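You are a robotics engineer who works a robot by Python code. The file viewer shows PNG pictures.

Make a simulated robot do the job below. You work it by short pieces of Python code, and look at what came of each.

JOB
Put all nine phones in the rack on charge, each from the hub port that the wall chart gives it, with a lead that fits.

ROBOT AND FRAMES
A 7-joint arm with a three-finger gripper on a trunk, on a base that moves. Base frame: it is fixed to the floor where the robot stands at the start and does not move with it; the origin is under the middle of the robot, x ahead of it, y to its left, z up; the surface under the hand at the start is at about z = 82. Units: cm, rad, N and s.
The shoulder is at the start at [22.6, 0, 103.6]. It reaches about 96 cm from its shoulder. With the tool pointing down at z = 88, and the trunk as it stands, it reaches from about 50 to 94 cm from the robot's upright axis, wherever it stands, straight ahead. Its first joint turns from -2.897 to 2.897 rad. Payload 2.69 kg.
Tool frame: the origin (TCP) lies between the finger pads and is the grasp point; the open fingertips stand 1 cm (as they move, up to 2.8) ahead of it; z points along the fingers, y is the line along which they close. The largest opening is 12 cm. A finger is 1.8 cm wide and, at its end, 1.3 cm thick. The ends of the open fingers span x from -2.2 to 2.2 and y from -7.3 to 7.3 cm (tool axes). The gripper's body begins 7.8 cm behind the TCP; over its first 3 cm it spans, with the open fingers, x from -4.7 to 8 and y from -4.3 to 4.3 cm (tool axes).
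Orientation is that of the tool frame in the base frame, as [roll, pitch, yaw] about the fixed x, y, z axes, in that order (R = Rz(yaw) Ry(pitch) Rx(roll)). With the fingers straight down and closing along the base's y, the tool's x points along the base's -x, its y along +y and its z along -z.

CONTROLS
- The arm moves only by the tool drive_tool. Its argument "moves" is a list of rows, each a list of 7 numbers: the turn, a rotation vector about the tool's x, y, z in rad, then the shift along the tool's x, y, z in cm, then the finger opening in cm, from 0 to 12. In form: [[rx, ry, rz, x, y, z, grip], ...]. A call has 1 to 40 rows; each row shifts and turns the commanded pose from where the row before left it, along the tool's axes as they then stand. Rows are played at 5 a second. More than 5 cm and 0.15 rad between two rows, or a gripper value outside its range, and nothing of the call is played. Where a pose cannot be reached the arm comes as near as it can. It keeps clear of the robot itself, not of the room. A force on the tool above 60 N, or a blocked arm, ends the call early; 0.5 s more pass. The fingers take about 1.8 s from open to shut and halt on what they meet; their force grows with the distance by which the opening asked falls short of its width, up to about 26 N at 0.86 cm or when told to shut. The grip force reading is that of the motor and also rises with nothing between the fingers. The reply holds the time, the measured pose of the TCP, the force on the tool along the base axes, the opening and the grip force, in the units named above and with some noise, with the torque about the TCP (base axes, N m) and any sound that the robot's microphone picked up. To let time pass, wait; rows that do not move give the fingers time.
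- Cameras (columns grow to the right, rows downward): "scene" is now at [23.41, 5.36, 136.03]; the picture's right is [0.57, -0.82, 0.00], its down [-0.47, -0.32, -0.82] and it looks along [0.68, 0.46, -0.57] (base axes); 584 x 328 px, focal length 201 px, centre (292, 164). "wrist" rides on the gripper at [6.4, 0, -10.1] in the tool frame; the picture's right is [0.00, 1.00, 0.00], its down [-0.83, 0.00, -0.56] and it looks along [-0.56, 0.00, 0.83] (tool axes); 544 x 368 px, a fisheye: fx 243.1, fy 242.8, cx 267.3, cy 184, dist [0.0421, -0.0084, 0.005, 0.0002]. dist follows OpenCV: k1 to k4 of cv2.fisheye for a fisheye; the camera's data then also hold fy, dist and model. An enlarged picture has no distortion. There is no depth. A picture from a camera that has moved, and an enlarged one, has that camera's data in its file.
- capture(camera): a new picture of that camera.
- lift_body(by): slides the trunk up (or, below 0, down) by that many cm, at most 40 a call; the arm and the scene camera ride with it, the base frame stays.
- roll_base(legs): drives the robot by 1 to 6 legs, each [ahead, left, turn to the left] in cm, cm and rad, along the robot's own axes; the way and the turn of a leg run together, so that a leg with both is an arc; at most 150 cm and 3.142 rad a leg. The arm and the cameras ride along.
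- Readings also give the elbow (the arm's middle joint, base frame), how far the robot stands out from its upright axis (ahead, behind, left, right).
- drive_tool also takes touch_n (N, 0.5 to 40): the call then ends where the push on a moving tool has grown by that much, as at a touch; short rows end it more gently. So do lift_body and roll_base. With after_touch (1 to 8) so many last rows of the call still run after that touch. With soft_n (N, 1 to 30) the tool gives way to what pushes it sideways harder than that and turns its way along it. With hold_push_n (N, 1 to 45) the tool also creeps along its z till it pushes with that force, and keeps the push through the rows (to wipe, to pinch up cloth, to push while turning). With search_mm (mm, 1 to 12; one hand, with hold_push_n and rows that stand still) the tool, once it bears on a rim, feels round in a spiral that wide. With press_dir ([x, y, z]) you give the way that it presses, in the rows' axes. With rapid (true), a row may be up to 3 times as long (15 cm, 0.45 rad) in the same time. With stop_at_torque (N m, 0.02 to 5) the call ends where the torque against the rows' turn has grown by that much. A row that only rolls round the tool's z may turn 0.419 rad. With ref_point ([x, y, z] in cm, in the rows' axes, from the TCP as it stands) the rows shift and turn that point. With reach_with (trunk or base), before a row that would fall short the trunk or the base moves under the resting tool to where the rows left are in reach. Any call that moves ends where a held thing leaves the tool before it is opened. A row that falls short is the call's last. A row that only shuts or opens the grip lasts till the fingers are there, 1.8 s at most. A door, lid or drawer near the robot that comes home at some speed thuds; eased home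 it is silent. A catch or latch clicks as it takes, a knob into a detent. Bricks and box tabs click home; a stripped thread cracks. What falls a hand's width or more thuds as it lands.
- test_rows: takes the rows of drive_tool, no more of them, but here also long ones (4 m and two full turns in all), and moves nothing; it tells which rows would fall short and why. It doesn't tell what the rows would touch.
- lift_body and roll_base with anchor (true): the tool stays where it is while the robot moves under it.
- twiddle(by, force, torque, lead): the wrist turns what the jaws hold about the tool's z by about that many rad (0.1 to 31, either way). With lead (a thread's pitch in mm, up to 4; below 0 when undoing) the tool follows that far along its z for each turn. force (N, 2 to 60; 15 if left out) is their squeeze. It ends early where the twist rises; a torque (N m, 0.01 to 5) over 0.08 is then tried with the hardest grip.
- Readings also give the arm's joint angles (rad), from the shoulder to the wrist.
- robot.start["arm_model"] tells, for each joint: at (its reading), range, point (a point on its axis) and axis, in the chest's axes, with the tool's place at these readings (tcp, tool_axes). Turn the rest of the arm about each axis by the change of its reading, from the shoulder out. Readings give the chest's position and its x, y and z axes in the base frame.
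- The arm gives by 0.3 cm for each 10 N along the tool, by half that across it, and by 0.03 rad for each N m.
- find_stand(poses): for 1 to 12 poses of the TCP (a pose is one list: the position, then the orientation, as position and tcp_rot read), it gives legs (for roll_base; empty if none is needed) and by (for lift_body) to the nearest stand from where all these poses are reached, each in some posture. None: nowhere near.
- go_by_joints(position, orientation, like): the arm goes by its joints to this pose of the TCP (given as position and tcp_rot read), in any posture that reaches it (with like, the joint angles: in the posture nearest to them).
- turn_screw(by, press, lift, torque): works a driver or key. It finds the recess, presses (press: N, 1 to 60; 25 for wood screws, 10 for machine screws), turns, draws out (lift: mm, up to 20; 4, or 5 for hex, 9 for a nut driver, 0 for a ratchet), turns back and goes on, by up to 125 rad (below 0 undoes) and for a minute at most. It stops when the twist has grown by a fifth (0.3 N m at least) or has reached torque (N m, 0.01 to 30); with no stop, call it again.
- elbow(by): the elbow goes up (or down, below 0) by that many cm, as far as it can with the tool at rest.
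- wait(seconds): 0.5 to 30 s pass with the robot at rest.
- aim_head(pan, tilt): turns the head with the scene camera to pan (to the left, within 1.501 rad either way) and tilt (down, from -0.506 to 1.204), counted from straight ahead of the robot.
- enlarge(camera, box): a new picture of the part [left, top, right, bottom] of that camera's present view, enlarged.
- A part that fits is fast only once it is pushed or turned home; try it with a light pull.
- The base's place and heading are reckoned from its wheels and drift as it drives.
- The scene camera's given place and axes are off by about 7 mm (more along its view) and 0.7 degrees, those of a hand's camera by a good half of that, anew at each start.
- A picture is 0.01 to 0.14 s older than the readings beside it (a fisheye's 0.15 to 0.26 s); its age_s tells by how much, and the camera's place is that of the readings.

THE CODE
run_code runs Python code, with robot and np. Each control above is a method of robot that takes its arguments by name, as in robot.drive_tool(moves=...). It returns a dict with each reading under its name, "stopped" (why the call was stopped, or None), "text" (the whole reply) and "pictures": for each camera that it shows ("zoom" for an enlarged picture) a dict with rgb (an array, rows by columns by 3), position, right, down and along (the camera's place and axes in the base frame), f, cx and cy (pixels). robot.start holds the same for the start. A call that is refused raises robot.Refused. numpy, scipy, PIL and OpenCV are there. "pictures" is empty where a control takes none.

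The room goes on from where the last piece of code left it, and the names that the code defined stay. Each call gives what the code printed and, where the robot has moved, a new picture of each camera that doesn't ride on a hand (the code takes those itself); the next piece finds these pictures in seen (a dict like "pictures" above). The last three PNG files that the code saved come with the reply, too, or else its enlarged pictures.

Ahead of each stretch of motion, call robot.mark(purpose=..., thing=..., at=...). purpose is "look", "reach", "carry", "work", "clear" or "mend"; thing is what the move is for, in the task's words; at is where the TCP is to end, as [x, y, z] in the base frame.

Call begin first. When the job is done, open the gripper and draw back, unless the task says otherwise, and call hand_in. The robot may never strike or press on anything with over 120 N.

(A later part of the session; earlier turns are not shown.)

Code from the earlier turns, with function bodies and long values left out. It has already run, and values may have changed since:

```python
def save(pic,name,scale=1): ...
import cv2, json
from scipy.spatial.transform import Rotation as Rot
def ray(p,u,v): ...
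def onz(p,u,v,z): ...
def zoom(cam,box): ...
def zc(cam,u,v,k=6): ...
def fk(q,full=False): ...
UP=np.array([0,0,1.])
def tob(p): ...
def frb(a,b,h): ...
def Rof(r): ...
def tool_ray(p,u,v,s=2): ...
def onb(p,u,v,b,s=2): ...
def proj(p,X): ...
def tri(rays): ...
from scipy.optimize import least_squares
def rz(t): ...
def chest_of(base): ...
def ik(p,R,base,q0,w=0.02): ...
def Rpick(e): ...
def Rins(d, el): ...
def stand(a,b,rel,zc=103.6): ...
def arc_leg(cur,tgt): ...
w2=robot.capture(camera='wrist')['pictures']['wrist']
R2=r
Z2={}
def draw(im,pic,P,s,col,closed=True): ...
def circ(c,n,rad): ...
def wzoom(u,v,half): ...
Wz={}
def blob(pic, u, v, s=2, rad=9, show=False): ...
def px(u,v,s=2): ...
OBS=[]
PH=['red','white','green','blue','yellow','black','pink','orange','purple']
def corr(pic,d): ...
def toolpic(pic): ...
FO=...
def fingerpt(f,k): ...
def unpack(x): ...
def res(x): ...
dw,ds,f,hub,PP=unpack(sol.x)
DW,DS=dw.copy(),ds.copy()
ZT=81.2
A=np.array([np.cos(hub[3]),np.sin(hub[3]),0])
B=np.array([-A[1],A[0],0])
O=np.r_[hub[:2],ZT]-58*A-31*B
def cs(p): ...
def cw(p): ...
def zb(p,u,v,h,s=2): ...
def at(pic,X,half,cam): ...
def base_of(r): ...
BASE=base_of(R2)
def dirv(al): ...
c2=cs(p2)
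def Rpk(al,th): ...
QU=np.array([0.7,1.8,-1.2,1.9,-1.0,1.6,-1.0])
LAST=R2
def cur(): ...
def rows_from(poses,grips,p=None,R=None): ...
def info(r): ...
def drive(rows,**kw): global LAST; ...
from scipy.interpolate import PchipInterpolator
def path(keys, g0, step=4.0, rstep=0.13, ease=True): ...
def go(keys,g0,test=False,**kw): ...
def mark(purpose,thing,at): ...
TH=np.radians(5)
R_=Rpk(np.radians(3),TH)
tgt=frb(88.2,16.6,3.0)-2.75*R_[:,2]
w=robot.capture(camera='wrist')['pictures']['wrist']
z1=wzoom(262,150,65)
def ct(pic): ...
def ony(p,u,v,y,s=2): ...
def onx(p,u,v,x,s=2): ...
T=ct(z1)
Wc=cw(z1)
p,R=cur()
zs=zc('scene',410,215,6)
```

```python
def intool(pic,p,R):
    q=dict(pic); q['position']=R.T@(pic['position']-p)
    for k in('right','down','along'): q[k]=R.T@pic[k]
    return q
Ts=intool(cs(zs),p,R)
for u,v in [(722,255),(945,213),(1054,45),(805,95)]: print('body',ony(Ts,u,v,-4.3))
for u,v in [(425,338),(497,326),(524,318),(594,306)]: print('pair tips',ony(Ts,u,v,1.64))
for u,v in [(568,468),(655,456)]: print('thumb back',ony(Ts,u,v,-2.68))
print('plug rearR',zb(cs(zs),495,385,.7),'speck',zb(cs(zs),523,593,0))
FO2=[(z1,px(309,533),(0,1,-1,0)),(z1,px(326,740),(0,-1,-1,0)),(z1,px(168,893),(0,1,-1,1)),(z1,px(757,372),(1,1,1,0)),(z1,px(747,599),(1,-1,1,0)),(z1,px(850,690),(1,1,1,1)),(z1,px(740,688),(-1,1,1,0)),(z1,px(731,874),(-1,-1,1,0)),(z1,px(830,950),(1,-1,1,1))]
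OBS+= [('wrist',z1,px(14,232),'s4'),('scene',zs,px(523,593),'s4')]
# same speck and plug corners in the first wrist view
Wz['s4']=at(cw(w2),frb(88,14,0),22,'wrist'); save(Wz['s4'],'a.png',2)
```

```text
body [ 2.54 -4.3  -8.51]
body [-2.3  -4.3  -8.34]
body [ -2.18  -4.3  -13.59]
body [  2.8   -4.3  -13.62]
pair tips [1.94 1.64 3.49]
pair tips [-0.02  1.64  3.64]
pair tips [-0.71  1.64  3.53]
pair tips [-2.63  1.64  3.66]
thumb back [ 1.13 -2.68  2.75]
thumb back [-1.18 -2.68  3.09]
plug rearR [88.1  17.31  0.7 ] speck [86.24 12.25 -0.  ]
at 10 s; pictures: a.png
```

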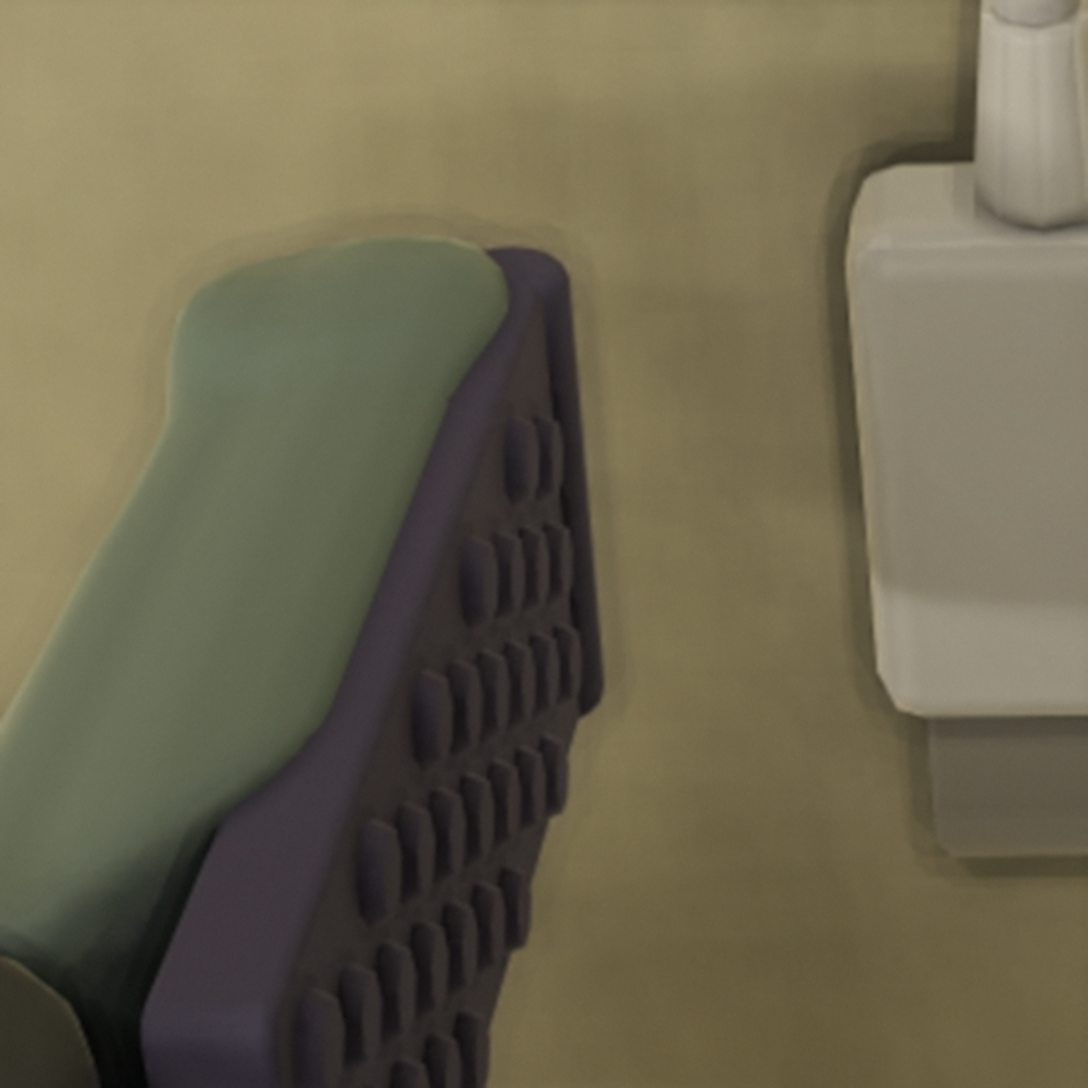

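```python
rows=[[0,0,-0.015,-0.12,0.0,1.3,2.3],[0,0,0,0,0,0.9,2.3],[0,0,0,0,0,0.3,2.3]]+[[0,0,0,0,0,0.08,2.3]]*10
r=drive(rows,touch_n=2.0)
p,R=cur(); print('rear corner',tob(p+R@[2.15,1.3,2.7]))
z1=wzoom(262,170,60); save(z1,'a.png',2)
```

```text
t 11.2 stopped stopped in row 3: the force on the tool changed by as much as was asked; the commanded pose now lies on the row's line, as far along as the tool got | tcp [88.21 16.5   3.87] z [ 0.08  0.   -1.  ] x [-0.99 -0.07 -0.08] F [-0.38  0.24  2.  ] open 2.33 gf 0.1 q [ 1.23  1.84 -1.63  1.95 -1.43  1.43 -1.48] elbow [ 88.11 -19.64  31.75]
    ["joints allow a turn about the tool's z of: [4.538, -1.396]", "stopped in row 3: the force on the tool changed by as much as was asked; the commanded pose now lies on the row's line, as far along as the tool got"]
rear corner [86.21 17.65  1.  ]
at 11 s; pictures: scene, a.png
```

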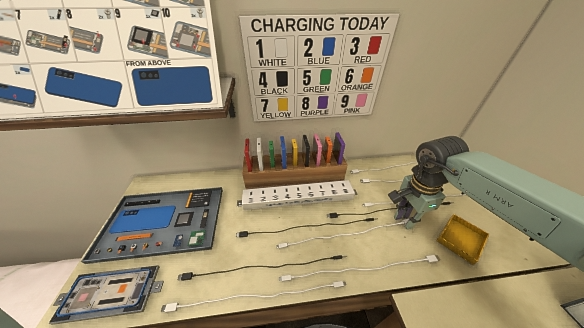

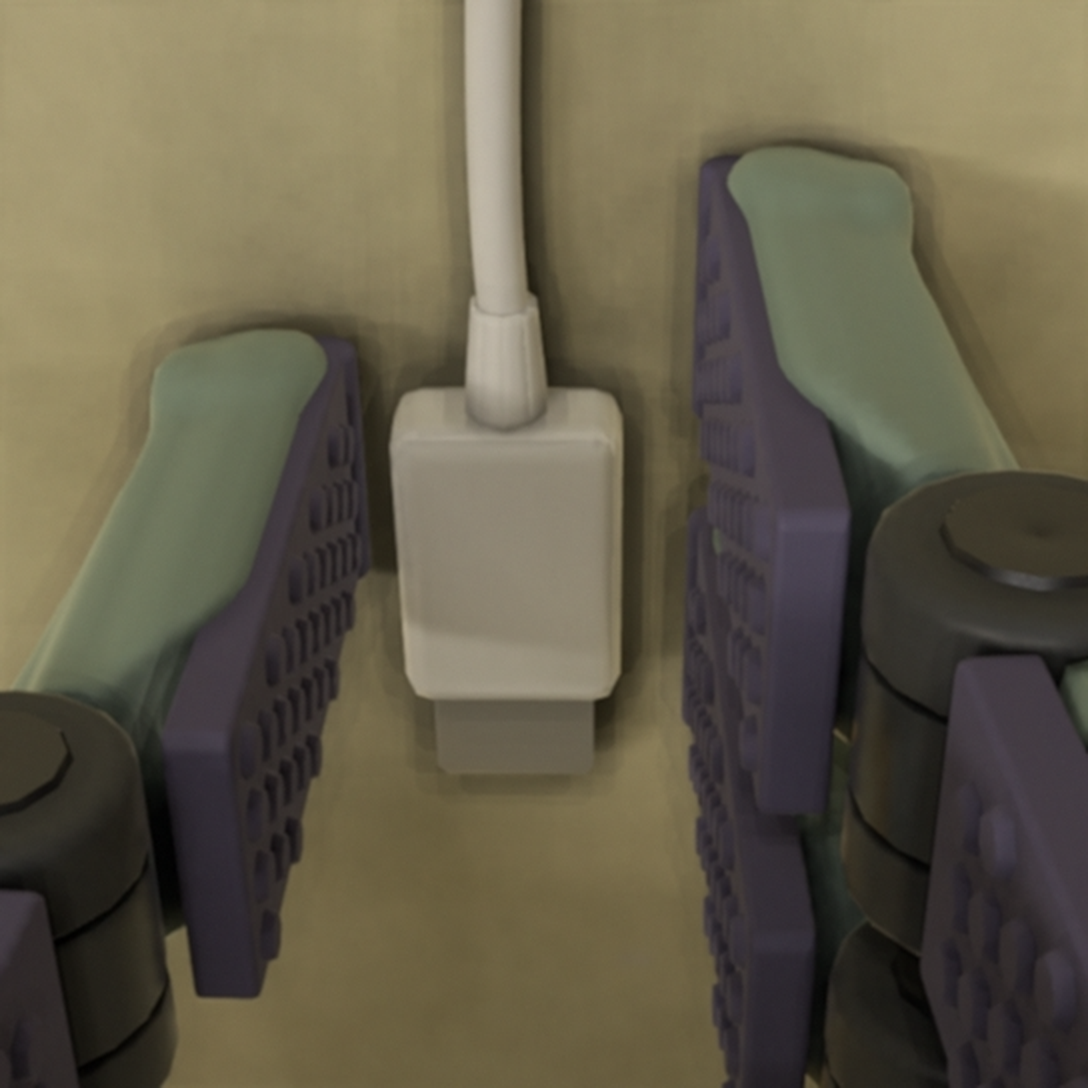

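```python
zA=FO2[0][0]; zB=z1; RB=LAST
for nm,pic,pts in [('A',zA,[(441,535),(626,532),(455,745),(627,743)]),('B',zB,[(391,445),(622,443),(407,690),(621,688)])]:
    for h in (0.78,1.3,1.8): 
        X=[zb(cw(pic),u,v,h) for u,v in pts]; print(nm,h,'w',np.linalg.norm(X[0]-X[1]).round(3),np.linalg.norm(X[2]-X[3]).round(3),'l',np.linalg.norm(X[0]-X[2]).round(3),X[0])
for h in (0.78,1.3,1.8):
    X=[zb(cw(Wz['A']),u,v,h) for u,v in [(474,668),(585,800),(778,680),(665,540)]]; print('far',h,np.linalg.norm(X[0]-X[1]).round(3),np.linalg.norm(X[2]-X[3]).round(3),np.linalg.norm(X[0]-X[3]).round(3))
wB=robot.capture(camera='wrist')['pictures']['wrist']; save(wB,'a.png',2)
Wz['B1']=wzoom(420,30,55); save(Wz['B1'],'b.png',2)
Wz['B2']=wzoom(190,130,40); save(Wz['B2'],'c.png',2)
```

```text
A 0.78 w 1.624 1.639 l 2.271 [88.56 15.61  0.78]
A 1.3 w 1.566 1.58 l 2.191 [88.26 15.64  1.3 ]
A 1.8 w 1.511 1.524 l 2.113 [87.98 15.67  1.8 ]
B 0.78 w 1.647 1.668 l 2.247 [88.61 15.56  0.78]
B 1.3 w 1.58 1.6 l 2.155 [88.27 15.6   1.3 ]
B 1.8 w 1.515 1.535 l 2.067 [87.95 15.63  1.8 ]
far 0.78 1.489 1.529 2.282
far 1.3 1.467 1.507 2.248
far 1.8 1.446 1.485 2.216
at 11 s; pictures: a.png, b.png, c.png
```

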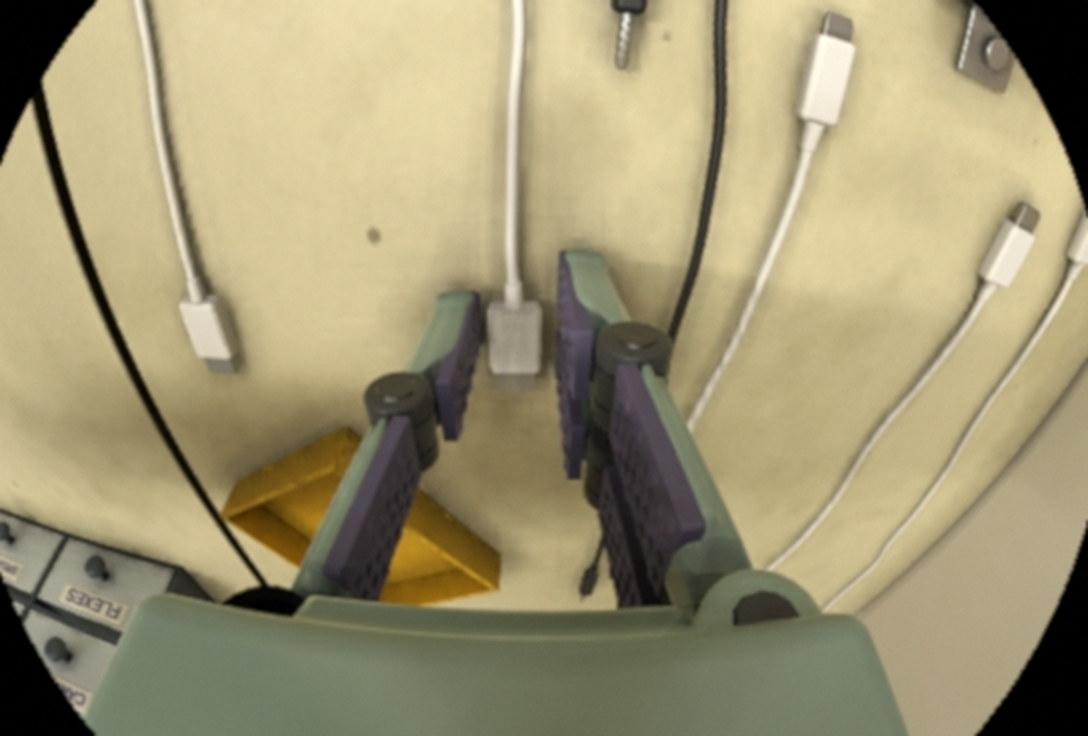

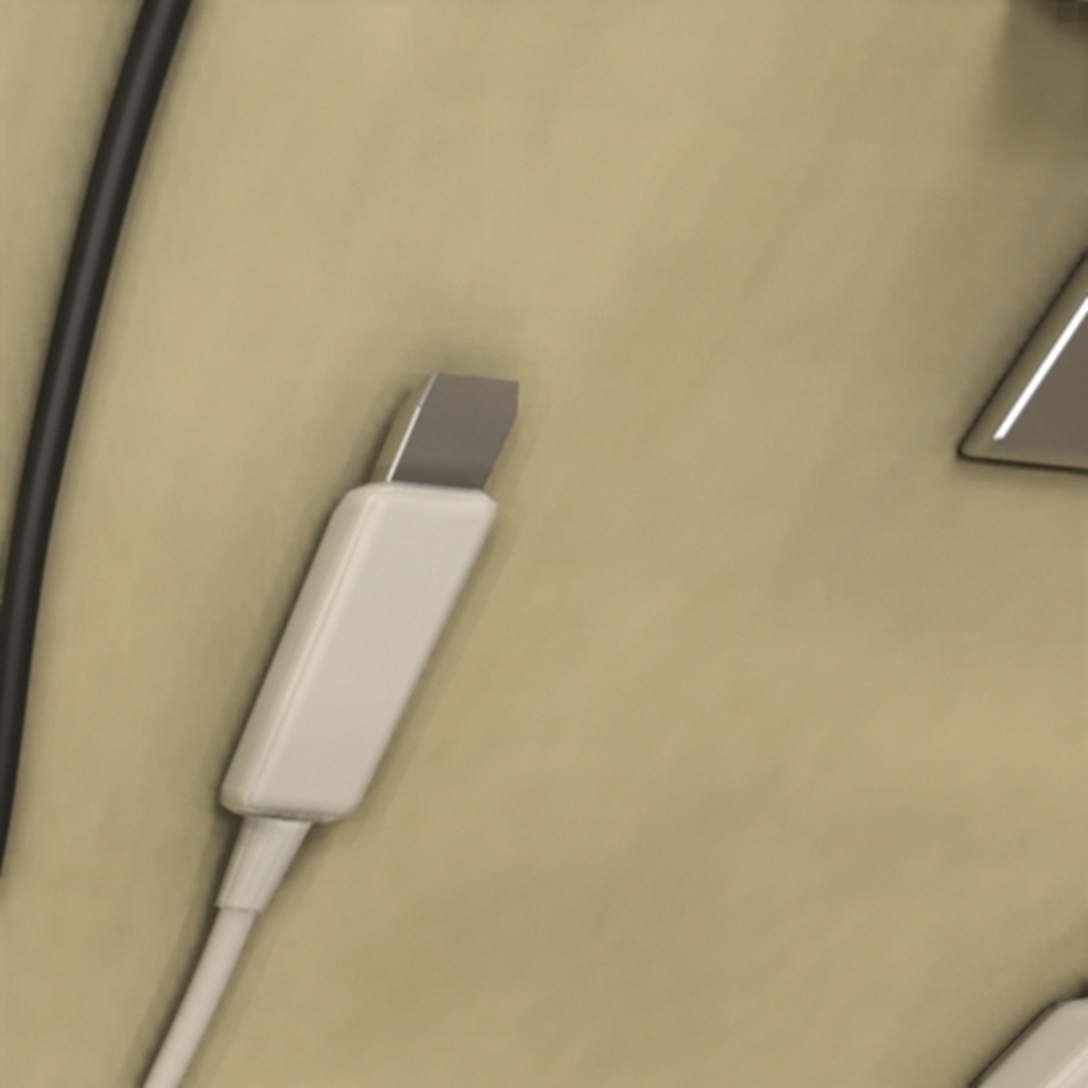

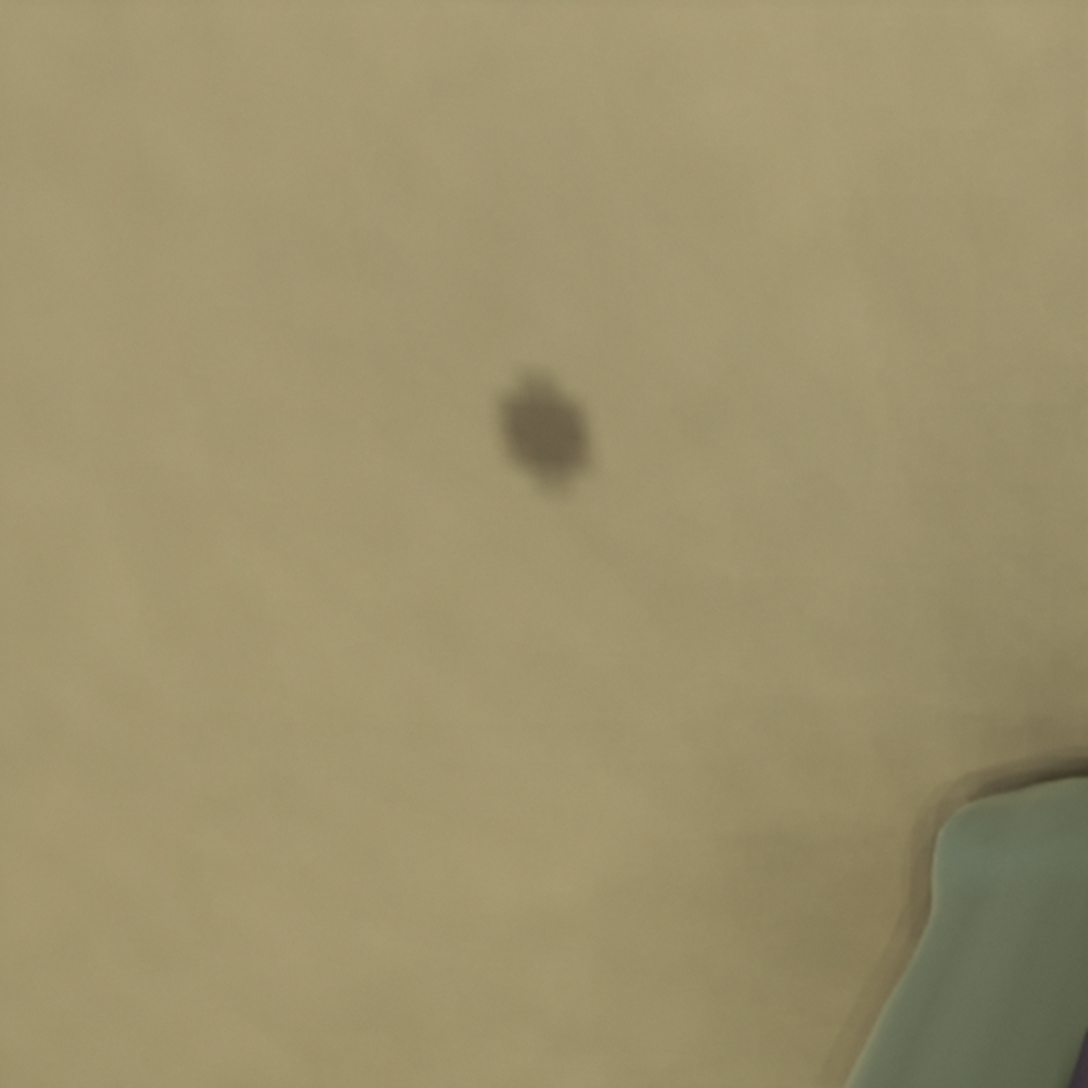

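```python
OBS+=[('wrist',Wz['B2'],px(544,430),'s4')]
def darkblob(pic,uv,rad=4):
    g=pic['rgb'].astype(np.float32).mean(axis=2); pa=cv2.getRectSubPix(g,(2*rad+1,2*rad+1),(float(uv[0]),float(uv[1])))
    wgt=np.clip(np.median(pa)-pa-0.3*(np.median(pa)-pa.min()),0,None); ys,xs=np.mgrid[-rad:rad+1,-rad:rad+1]
    return np.array([uv[0]+(wgt*xs).sum()/wgt.sum(),uv[1]+(wgt*ys).sum()/wgt.sum()]),np.median(pa)-pa.min()
uv=proj(cw(w2),frb(85.9,12,1.0)); print(uv,darkblob(w2,uv))
OBS+=[('wrist',w2,darkblob(w2,darkblob(w2,uv)[0])[0],'s4')]
FO3=[(zB,px(355,343),(0,1,-1,0)),(zB,px(371,572),(0,-1,-1,0)),(zB,px(229,740),(0,1,-1,1)),(zB,px(702,163),(1,1,1,0)),(zB,px(694,412),(1,-1,1,0)),(zB,px(779,513),(1,1,1,1)),(zB,px(691,512),(-1,1,1,0)),(zB,px(683,720),(-1,-1,1,0)),(zB,px(760,810),(1,-1,1,1)),(zB,px(261,992),(0,-1,-1,1))]
FS=[FO,FO2,FO3]
free=PH+['s1','s2','s3','s4']
def viewkey(pic): return tuple(np.round(pic['position'],0))
def fit(extra=None,verbose=True):
    global free
    views=sorted({viewkey(p) for c,p,_,_ in OBS if c=='wrist'}); nf=len(free)
    def unp(x):
        dw,ds,f,hub=x[:6],x[6:12],x[12:17],x[17:22]; fs=x[22:28].reshape(3,2); P={}
        a=np.array([np.cos(hub[3]),np.sin(hub[3]),0])
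        for i in range(9): P['h%d'%(i+1)]=hub[:3]+(i-4)*hub[4]*a
        for i,n in enumerate(free): P[n]=x[28+3*i:31+3*i]
        V={k:x[28+3*nf+6*i:34+3*nf+6*i] for i,k in enumerate(views)}
        return dw,ds,f,hub,fs,P,V
    def res(x):
        dw,ds,f,hub,fs,P,V=unp(x); r=[]
        for cam,pic,uv,n in OBS:
            d=dw+V[viewkey(pic)] if cam=='wrist' else ds
            r+=list((proj(corr(pic,d),P[n])-uv)/(max(0.3,pic['f']/1500)))
        for F,(hy,zt_) in zip(FS,fs):
            for pic,uv,k in F:
                X=np.array([k[0]*f[0]+k[1]*(f[2] if k[3] else f[1]),k[2]*(hy+(f[3] if k[3] else 0)),zt_-(f[4] if k[3] else 0)])
                r+=list((proj(corr(toolpic(pic),dw),X)-uv)/2.5)
        r+=list(dw[:3]/0.4)+list(dw[3:]/0.006)+list(ds[:3]/0.6)+list(ds[3:]/0.009)+[(fs[0,1]-1)/0.1,(fs[1,1]-2.75)/0.07,(f[0]+f[1]-2.17)/0.04]
        for v in V.values(): r+=list(v[:3]/0.08)+list(v[3:]/0.002)
        for n in free:
            if n[0]=='s': r+=[(P[n][2]-P['s4'][2])/.02]
        r+=[(P['s4'][2]-82.2)/0.12]
        a=np.array([np.cos(hub[3]),np.sin(hub[3]),0]); b=np.array([-a[1],a[0],0])
        bs=np.array([P[n]@b for n in PH]); r+=list((bs-bs.mean())/0.05)
        return np.array(r)
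    x0=np.r_[DW,DS,1.27,.88,.87,.1,4.6,HUB,6.2,1,1.64,2.72,1.4,2.7,np.concatenate([PP.get(n,frb(86,12,0)) for n in free]),np.zeros(6*len(views))]
    s=least_squares(res,x0,x_scale='jac'); out=unp(s.x)
    if verbose: print('cost',s.cost,'max',np.abs(s.fun).max()); 
    return out
HUB=hub.copy()
dw,ds,f,hub,fs,P,V=fit()
np.set_printoptions(precision=3); print(dw,ds,f,hub,fs,sep='\n'); print(V)
DW,DS,HUB,PP=dw,ds,hub,P; ZT=P['s4'][2]
def setframe():
    global A,B,O
    A=np.array([np.cos(HUB[3]),np.sin(HUB[3]),0]); B=np.array([-A[1],A[0],0]); O=np.r_[HUB[:2],ZT]-58*A-31*B
setframe(); np.set_printoptions(precision=2)
print(ZT); print({n:tob(PP[n]) for n in PP})
print('cam in tool',ct(zB)['position'])
```

```text
[233.21 150.79] (array([232.58, 149.87]), np.float32(27.414719))
cost 10.921819338973414 max 1.2518844272684588
[ 0.501 -0.431 -0.363 -0.004 -0.002 -0.005]
[ 0.153 -0.049  0.432  0.001 -0.001 -0.001]
[1.284 0.894 0.853 0.181 4.501]
[77.995 61.921 85.522 -0.542  3.774]
[[5.952 0.943]
 [1.652 2.744]
 [1.147 2.718]]
{(np.float64(75.0), np.float64(29.0), np.float64(117.0)): array([ 0.024,  0.052, -0.002, -0.001,  0.001,  0.   ]), (np.float64(90.0), np.float64(38.0), np.float64(95.0)): array([-0.006, -0.001, -0.003,  0.   , -0.   , -0.   ]), (np.float64(90.0), np.float64(38.0), np.float64(97.0)): array([-0.048,  0.005, -0.013, -0.   , -0.   , -0.   ])}
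82.10750469576472
{'h1': array([42.9 , 31.  ,  3.41]), 'h2': array([46.68, 31.  ,  3.41]), 'h3': array([50.45, 31.  ,  3.41]), 'h4': array([54.23, 31.  ,  3.41]), 'h5': array([58.  , 31.  ,  3.41]), 'h6': array([61.77, 31.  ,  3.41]), 'h7': array([65.55, 31.  ,  3.41]), 'h8': array([69.32, 31.  ,  3.41]), 'h9': array([73.1 , 31.  ,  3.41]), 'red': array([42.93, 40.39, 15.76]), 'white': array([46.67, 40.4 , 15.73]), 'green': array([50.46, 40.41, 15.15]), 'blue': array([54.23, 40.38, 15.74]), 'yellow': array([58.02, 40.4 , 15.15]), 'black': array([61.78, 40.39, 15.73]), 'pink': array([65.56, 40.4 , 15.75]), 'orange': array([69.35, 40.4 , 15.15]), 'purple': array([73.08, 40.4 , 15.78]), 's1': array([51.14, 23.37, -0.  ]), 's2': array([50.45, 22.88,  0.  ]), 's3': array([75.11, 23.79,  0.  ]), 's4': array([85.68, 12.57,  0.  ])}
cam in tool [  6.96   0.5  -10.26]
at 11 s; pictures: none, as the robot has not moved
```

```python
def rr(): 
    global LAST
    LAST=robot.wait(seconds=0.5); return LAST
p,R=cur(); n=R.T@UP; T=ct(zB)
corner=np.array([2.17,1.2,2.75])
def onplane(pic,u,v,p0_,n,s=2):
    o,d=ray(pic,*px(u,v,s)); return o+d*((p0_-o)@n)/(d@n)
for h in (0.55,0.7):
  print(h,[onplane(T,u,v,corner+h*n,n) for u,v in [(391,445),(622,443),(407,690),(621,688),(505,436),(515,698)]])
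print('bottom',onplane(T,507,387,corner+0.05*n,n),'tip',[onplane(T,u,v,corner+0.45*n,n) for u,v in [(440,772),(592,772)]],'relief',onplane(T,503,305,corner+.4*n,n))
```

```text
0.55 [array([ 0.32, -0.9 ,  2.36]), array([0.34, 0.65, 2.35]), array([-1.81, -0.91,  2.54]), array([-1.78,  0.67,  2.54]), array([ 0.39, -0.13,  2.35]), array([-1.88, -0.11,  2.55])]
0.7 [array([ 0.4 , -0.89,  2.2 ]), array([0.42, 0.65, 2.2 ]), array([-1.7 , -0.89,  2.38]), array([-1.67,  0.67,  2.38]), array([ 0.47, -0.12,  2.19]), array([-1.77, -0.11,  2.39])]
bottom [ 0.51 -0.14  2.84] tip [array([-2.69, -0.71,  2.72]), array([-2.68,  0.46,  2.71])] relief [ 1.31 -0.13  2.42]
at 11 s; pictures: none, as the robot has not moved
```

```python
r=drive([[0,0,0,0.62,-0.12,-0.09,2.3],[0,0,0,0,0,0,2.3],[0,0,0,0,0,0.05,1.7],[0,0,0,0,0,0.05,1.1],[0,0,0,0,0,0,1.1],[0,0,0,0,0,0,1.1]])
rr(); info(LAST)
zC=wzoom(262,180,50); save(zC,'a.png',2)
```

```text
t 13.0 stopped None | tcp [87.29 16.61  2.96] z [ 0.09  0.   -1.  ] x [-0.99 -0.07 -0.09] F [ 0.1  -0.75 -0.2 ] open 1.6 gf 12.8 q [ 1.24  1.84 -1.62  1.97 -1.43  1.43 -1.46] elbow [ 87.75 -19.26  30.8 ]
    ['mean force: [0.19, -0.33, 0.14]', "joints allow a turn about the tool's z of: [4.538, -1.571]"]
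t 13.5 stopped None | tcp [87.29 16.61  2.96] z [ 0.09  0.   -1.  ] x [-0.99 -0.07 -0.09] F [0.14 0.55 0.8 ] open 1.6 gf 12.4 q [ 1.24  1.84 -1.62  1.97 -1.43  1.43 -1.46] elbow [ 87.75 -19.26  30.8 ]
    ['mean force: [-0.15, 0.03, -0.42]']
at 14 s; pictures: scene, a.png
```

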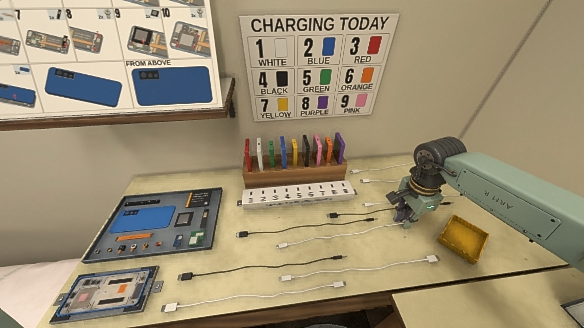

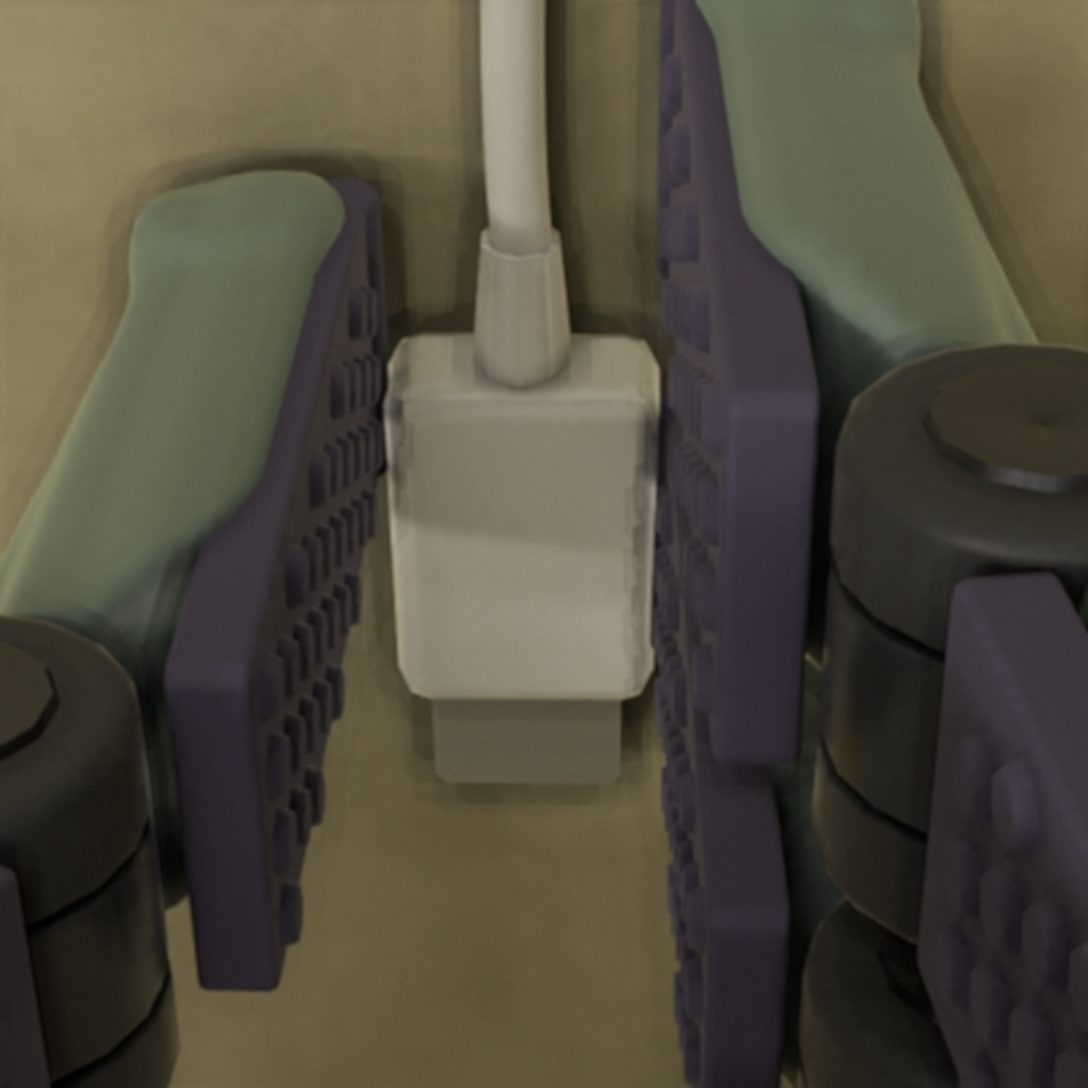

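```python
p,R=cur(); n=R.T@UP; T=ct(zC)
for z0 in (2.75,2.95,3.15):
  corner=np.array([2.17,1.2,z0])
  print(z0,[onplane(T,u,v,corner+0.68*n,n) for u,v in [(387,405),(660,405),(400,680),(654,675),(525,396),(527,698)]])
  print('  bottom',onplane(T,525,334,corner+0.08*n,n),'tip',[onplane(T,u,v,corner+0.48*n,n) for u,v in [(436,770),(620,770),(527,782)]])
print('thumb',onx(T,378,187,.89),onx(T,386,470,-.89))
X,e=tri([ray(cs(Z2['hub']),*px(93,186)),ray(cw(Wz['ph']),*px(680,133))]); print('rack top',tob(X),e)
Pq=cs(Z2['ph']); print('red front',zb(Pq,90,327,15.75),'rack front',zb(Pq,68,549,7.6),zb(Pq,1118,461,7.6))
X,e=tri([ray(cs(Z2['ph']),*px(185,25)),ray(cw(Wz['ph']),*px(925,769))]); print('chart corner',tob(X),e)
```

```text
2.75 [array([-0.26, -0.75,  2.28]), array([-0.25,  0.79,  2.28]), array([-2.3 , -0.77,  2.46]), array([-2.25,  0.78,  2.45]), array([-0.19,  0.03,  2.28]), array([-2.44,  0.01,  2.47])]
  bottom [-0.12  0.01  2.87] tip [array([-3.22, -0.6 ,  2.74]), array([-3.21,  0.58,  2.74]), array([-3.32, -0.01,  2.75])]
2.95 [array([-0.38, -0.77,  2.49]), array([-0.37,  0.79,  2.49]), array([-2.45, -0.79,  2.67]), array([-2.4 ,  0.79,  2.67]), array([-0.31,  0.02,  2.49]), array([-2.6 , -0.  ,  2.69])]
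  bottom [-0.23  0.01  3.08] tip [array([-3.38, -0.61,  2.96]), array([-3.37,  0.59,  2.95]), array([-3.49, -0.02,  2.96])]
3.15 [array([-0.5 , -0.79,  2.7 ]), array([-0.49,  0.8 ,  2.7 ]), array([-2.61, -0.81,  2.89]), array([-2.56,  0.79,  2.88]), array([-0.43,  0.01,  2.7 ]), array([-2.75, -0.01,  2.9 ])]
  bottom [-0.35 -0.    3.29] tip [array([-3.55, -0.63,  3.17]), array([-3.54,  0.59,  3.17]), array([-3.66, -0.03,  3.18])]
thumb [ 0.89 -0.78  2.69] [-0.89 -0.81  2.62]
rack top [40.53 35.85  7.49] [0.035, 0.035]
red front [42.44 36.74 15.75] rack front [40.54 35.85  7.6 ] [75.43 35.81  7.6 ]
chart corner [45.56 47.11 19.81] [0.05, 0.05]
at 14 s; pictures: none, as the robot has not moved
```

```python
TIP=np.array([-3.34,0,2.88])
def Rside(el_deg,yaw_deg=1.0): return Rins(dirv(np.radians(180-yaw_deg)),np.radians(el_deg))
p,R=cur(); Rf=Rside(17)
pf=PP['h1']+1.3*UP+0.2*A-Rf@TIP
print(tob(pf))
mark('carry','USB-A plug to hub port 1',PP['h1']-1.0*UP-Rf@TIP)
keys=[(p+3.5*UP-0.5*A,R,1.1),(frb(70,21,12.5),Rside(55),1.1),(frb(52,26.5,11),Rside(22),1.1),(pf,Rf,1.1)]
r=go(keys,1.1); rr()
w=robot.capture(camera='wrist')['pictures']['wrist']; save(w,'a.png',2)
zD=wzoom(262,190,50); save(zD,'b.png',2)
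zs=zoom('scene',[215,130,395,240]); save(zs,'c.png',2)
```

```text
[44.88 30.97  8.75]
16 rows; test: every row is in reach
t 17.1 stopped None | tcp [44.79 31.32  8.58] z [-0.96  0.02 -0.29] x [-0.29  0.01  0.96] F [ 0.31 -0.51  0.1 ] open 1.6 gf 12.9 q [ 0.7   1.32 -1.53  1.86 -0.66  1.02 -1.24] elbow [84.75 -1.01 12.04]
    ["joints allow a turn about the tool's z of: [5.236, -2.094]"]
at 18 s; pictures: scene, a.png, b.png, c.png
```

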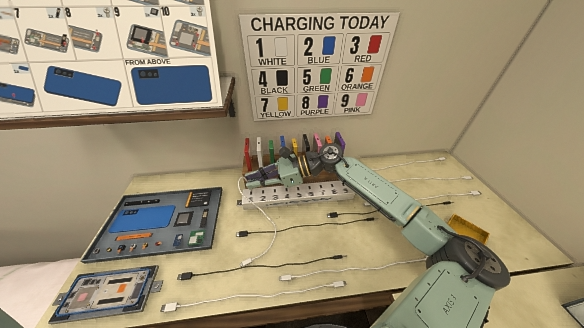

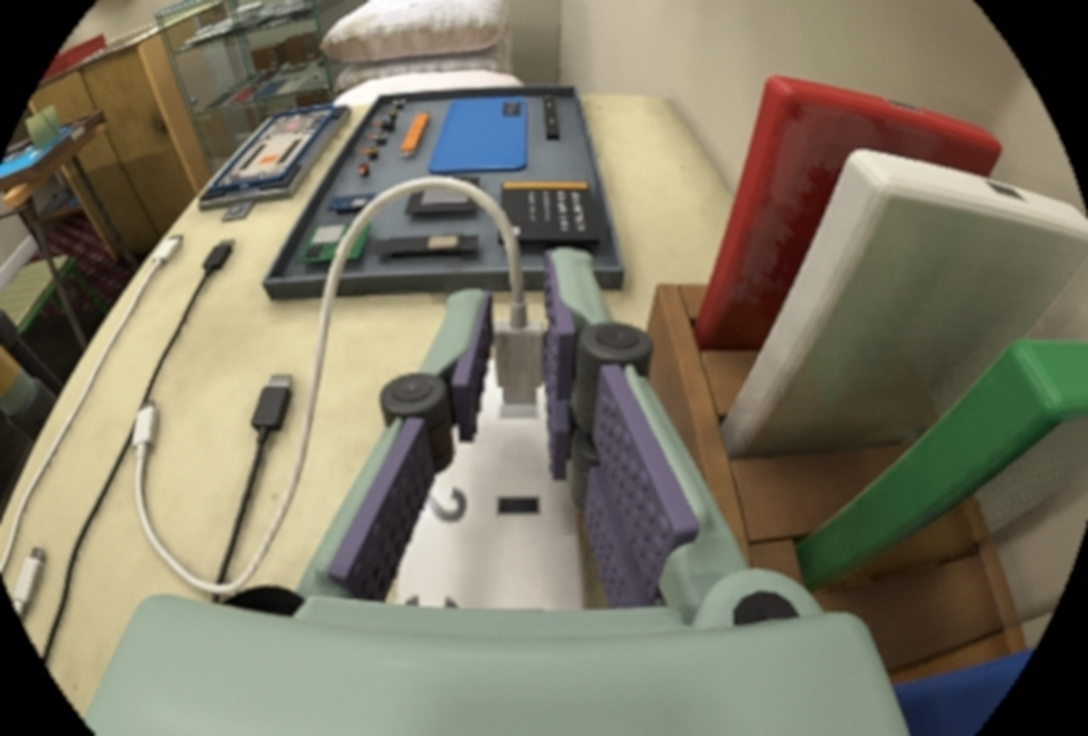

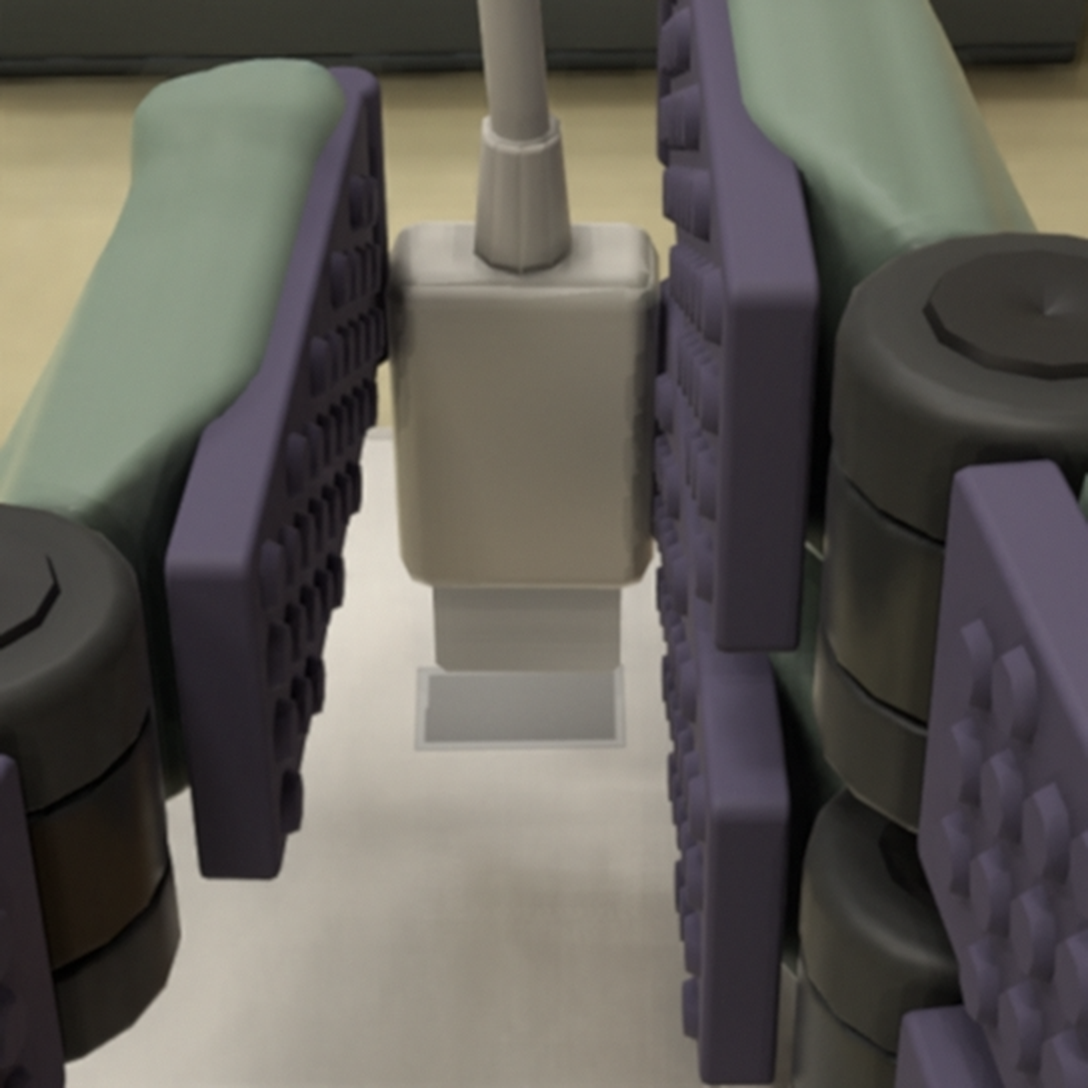

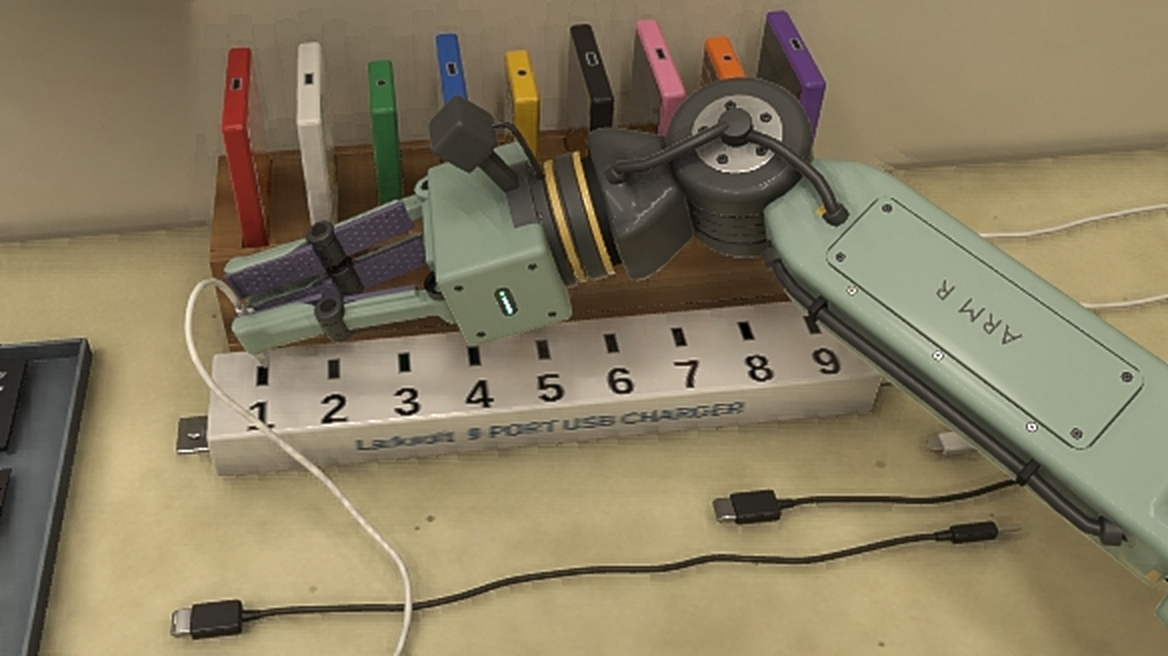

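```python
p,R=cur()
zE=wzoom(260,252,22)
c2_=blob(zE,544,544,rad=200) if False else None
g=zE['rgb'].mean(axis=2); n_,lab,st_,cen=cv2.connectedComponentsWithStats((g<(g.min()+np.median(g))/2).astype(np.uint8)); i=1+np.argmax(st_[1:,4]); print(cen[i],st_[i]); uv2=cen[i]
uv1=np.mean([px(429,675),px(613,675),px(424,741),px(616,741)],axis=0)
def loc_hub(obs,R):
    # tool position from port pixels, with the tool's orientation as read
    def f(t): return np.concatenate([(proj(ct(pic),R.T@(PP[n]-t))-uv)/pic['f']*1000 for pic,uv,n in obs])
    s=least_squares(f,cur()[0]); return s.x,s.fun
t,e=loc_hub([(zD,uv1,'h1'),(zE,uv2,'h2')],R); print('tool by hub',tob(t),'reading',tob(p),e)
print('port by own plane', zb(cw(zD),520,708,3.41), [zb(cw(zD),u,v,3.41) for u,v in [(429,675),(613,675),(424,741),(616,741)]])
print('tip',tob(t+R@TIP),'port',tob(PP['h1']))
print('port in tool',R.T@(PP['h1']-t))
zs=zc('scene',250,184,8); save(zs,'a.png',2); save(zE,'b.png',1)
```

```text
[489.57 154.28] [  397     0   147   544 34899]
tool by hub [48.5  29.93 13.61] reading [44.8  31.28  8.59] [ 53.89  -2.18 -48.52   1.97]
port by own plane [42.59 31.17  3.41] [array([42.3 , 30.52,  3.41]), array([42.32, 31.82,  3.41]), array([42.86, 30.5 ,  3.41]), array([42.88, 31.83,  3.41])]
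tip [46.72 29.95  9.57] port [42.9  31.    3.41]
port in tool [-8.11  0.98  8.35]
at 18 s; pictures: a.png, b.png
```

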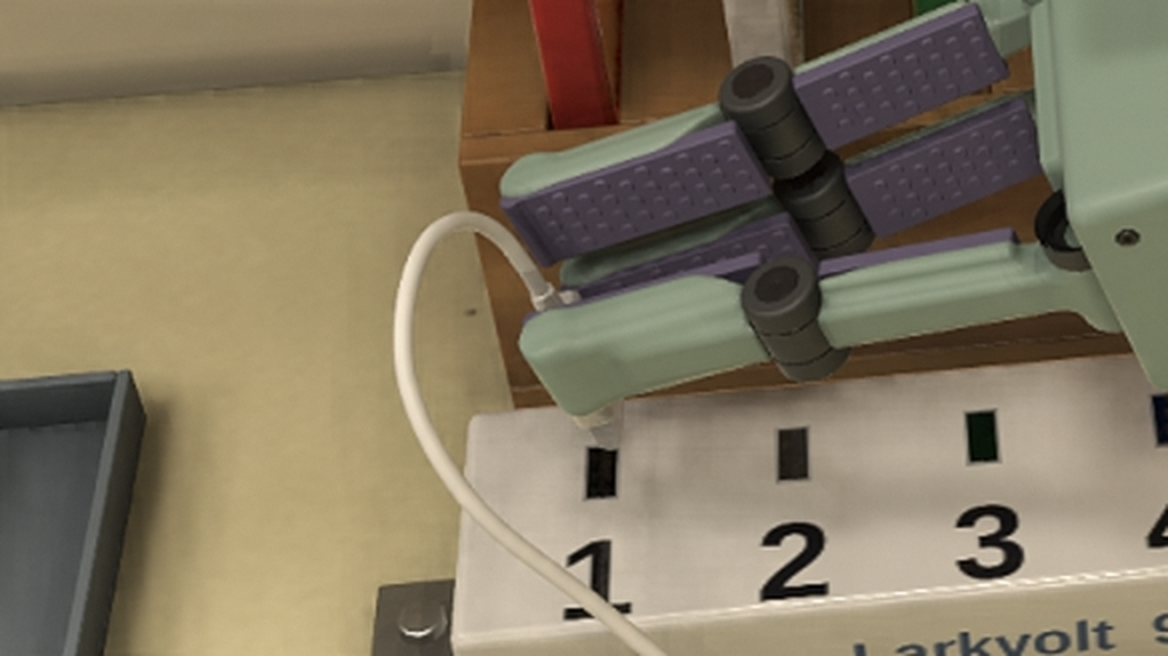

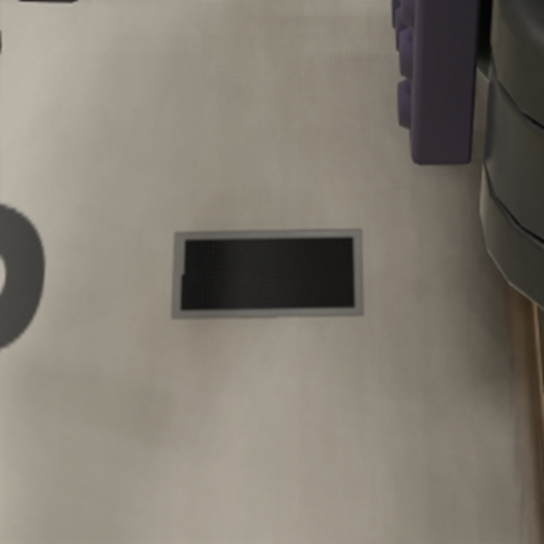

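```python
uv2=np.mean([(185,240),(353,237),(355,306),(181,310)],axis=0)
t,e=loc_hub([(zD,uv1,'h1'),(zE,uv2,'h2')],R); print('tool by hub',tob(t),'reading',tob(p),e)
print('tip',tob(t+R@TIP),'port',tob(PP['h1']))
print('port in tool',R.T@(PP['h1']-t))
def worldpic(pic,t,R):
    q=ct(pic); q['position']=t+R@q['position']
    for k in('right','down','along'): q[k]=R@q[k]
    return q
print([zb(worldpic(zD,t,R),u,v,3.41) for u,v in [(429,675),(613,675),(424,741),(616,741)]])
print([zb(worldpic(zE,t,R),u,v,3.41,1) for u,v in [(185,240),(353,237),(355,306),(181,310)]])
print('cam reading vs hub',tob(cw(zD)['position']),tob(worldpic(zD,t,R)['position']))
# head camera: tip against port
S_=cs(zs); print('scene port',zb(S_,601,473,3.41),'tip at h',[zb(S_,612,443,h) for h in (4.4,4.7,5.0)])
```

```text
tool by hub [45.23 31.08  8.8 ] reading [44.8  31.28  8.59] [-0.27 -0.    0.23  0.  ]
tip [43.45 31.11  4.77] port [42.9  31.    3.41]
port in tool [-4.48 -0.12  3.79]
[array([42.6 , 30.35,  3.41]), array([42.63, 31.66,  3.41]), array([43.16, 30.33,  3.41]), array([43.19, 31.67,  3.41])]
[array([46.39, 30.34,  3.41]), array([46.39, 31.66,  3.41]), array([46.95, 31.66,  3.41]), array([46.95, 30.33,  3.41])]
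cam reading vs hub [52.67 31.53 18.42] [53.03 31.43 18.45]
scene port [42.91 30.97  3.41] tip at h [array([43.26, 30.85,  4.4 ]), array([43.31, 30.58,  4.7 ]), array([43.36, 30.31,  5.  ])]
at 18 s; pictures: none, as the robot has not moved
```

```python
def bv(a,b,h): return a*A+b*B+h*UP
def wrows(shifts,g,R=None):
    if R is None: R=cur()[1]
    return [[0,0,0,*map(float,R.T@bv(*s)),float(g)] for s in shifts]
mark('work','push the USB-A plug into hub port 1',PP['h1']-1.0*UP-Rf@TIP)
r=drive(wrows([(-0.56,-0.11,-0.7),(0,0,-0.35)]+[(0.015,0,-0.1)]*7,1.1),touch_n=2.5); rr()
zD=wzoom(262,190,50); save(zD,'b.png',2)
zs=zc('scene',250,184,8); save(zs,'a.png',2)
```

```text
t 20.2 stopped stopped in row 8: the force on the tool changed by as much as was asked; the commanded pose now lies on the row's line, as far along as the tool got | tcp [44.26 31.27  7.21] z [-0.96  0.02 -0.29] x [-0.29  0.01  0.96] F [ 0.41 -0.1  -1.  ] open 1.6 gf 12.0 q [ 0.69  1.3  -1.55  1.86 -0.68  1.01 -1.25] elbow [84.64 -0.79 11.59]
    ["joints allow a turn about the tool's z of: [5.236, -2.094]", "stopped in row 8: the force on the tool changed by as much as was asked; the commanded pose now lies on the row's line, as far along as the tool got"]
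at 21 s; pictures: scene, b.png, a.png
```

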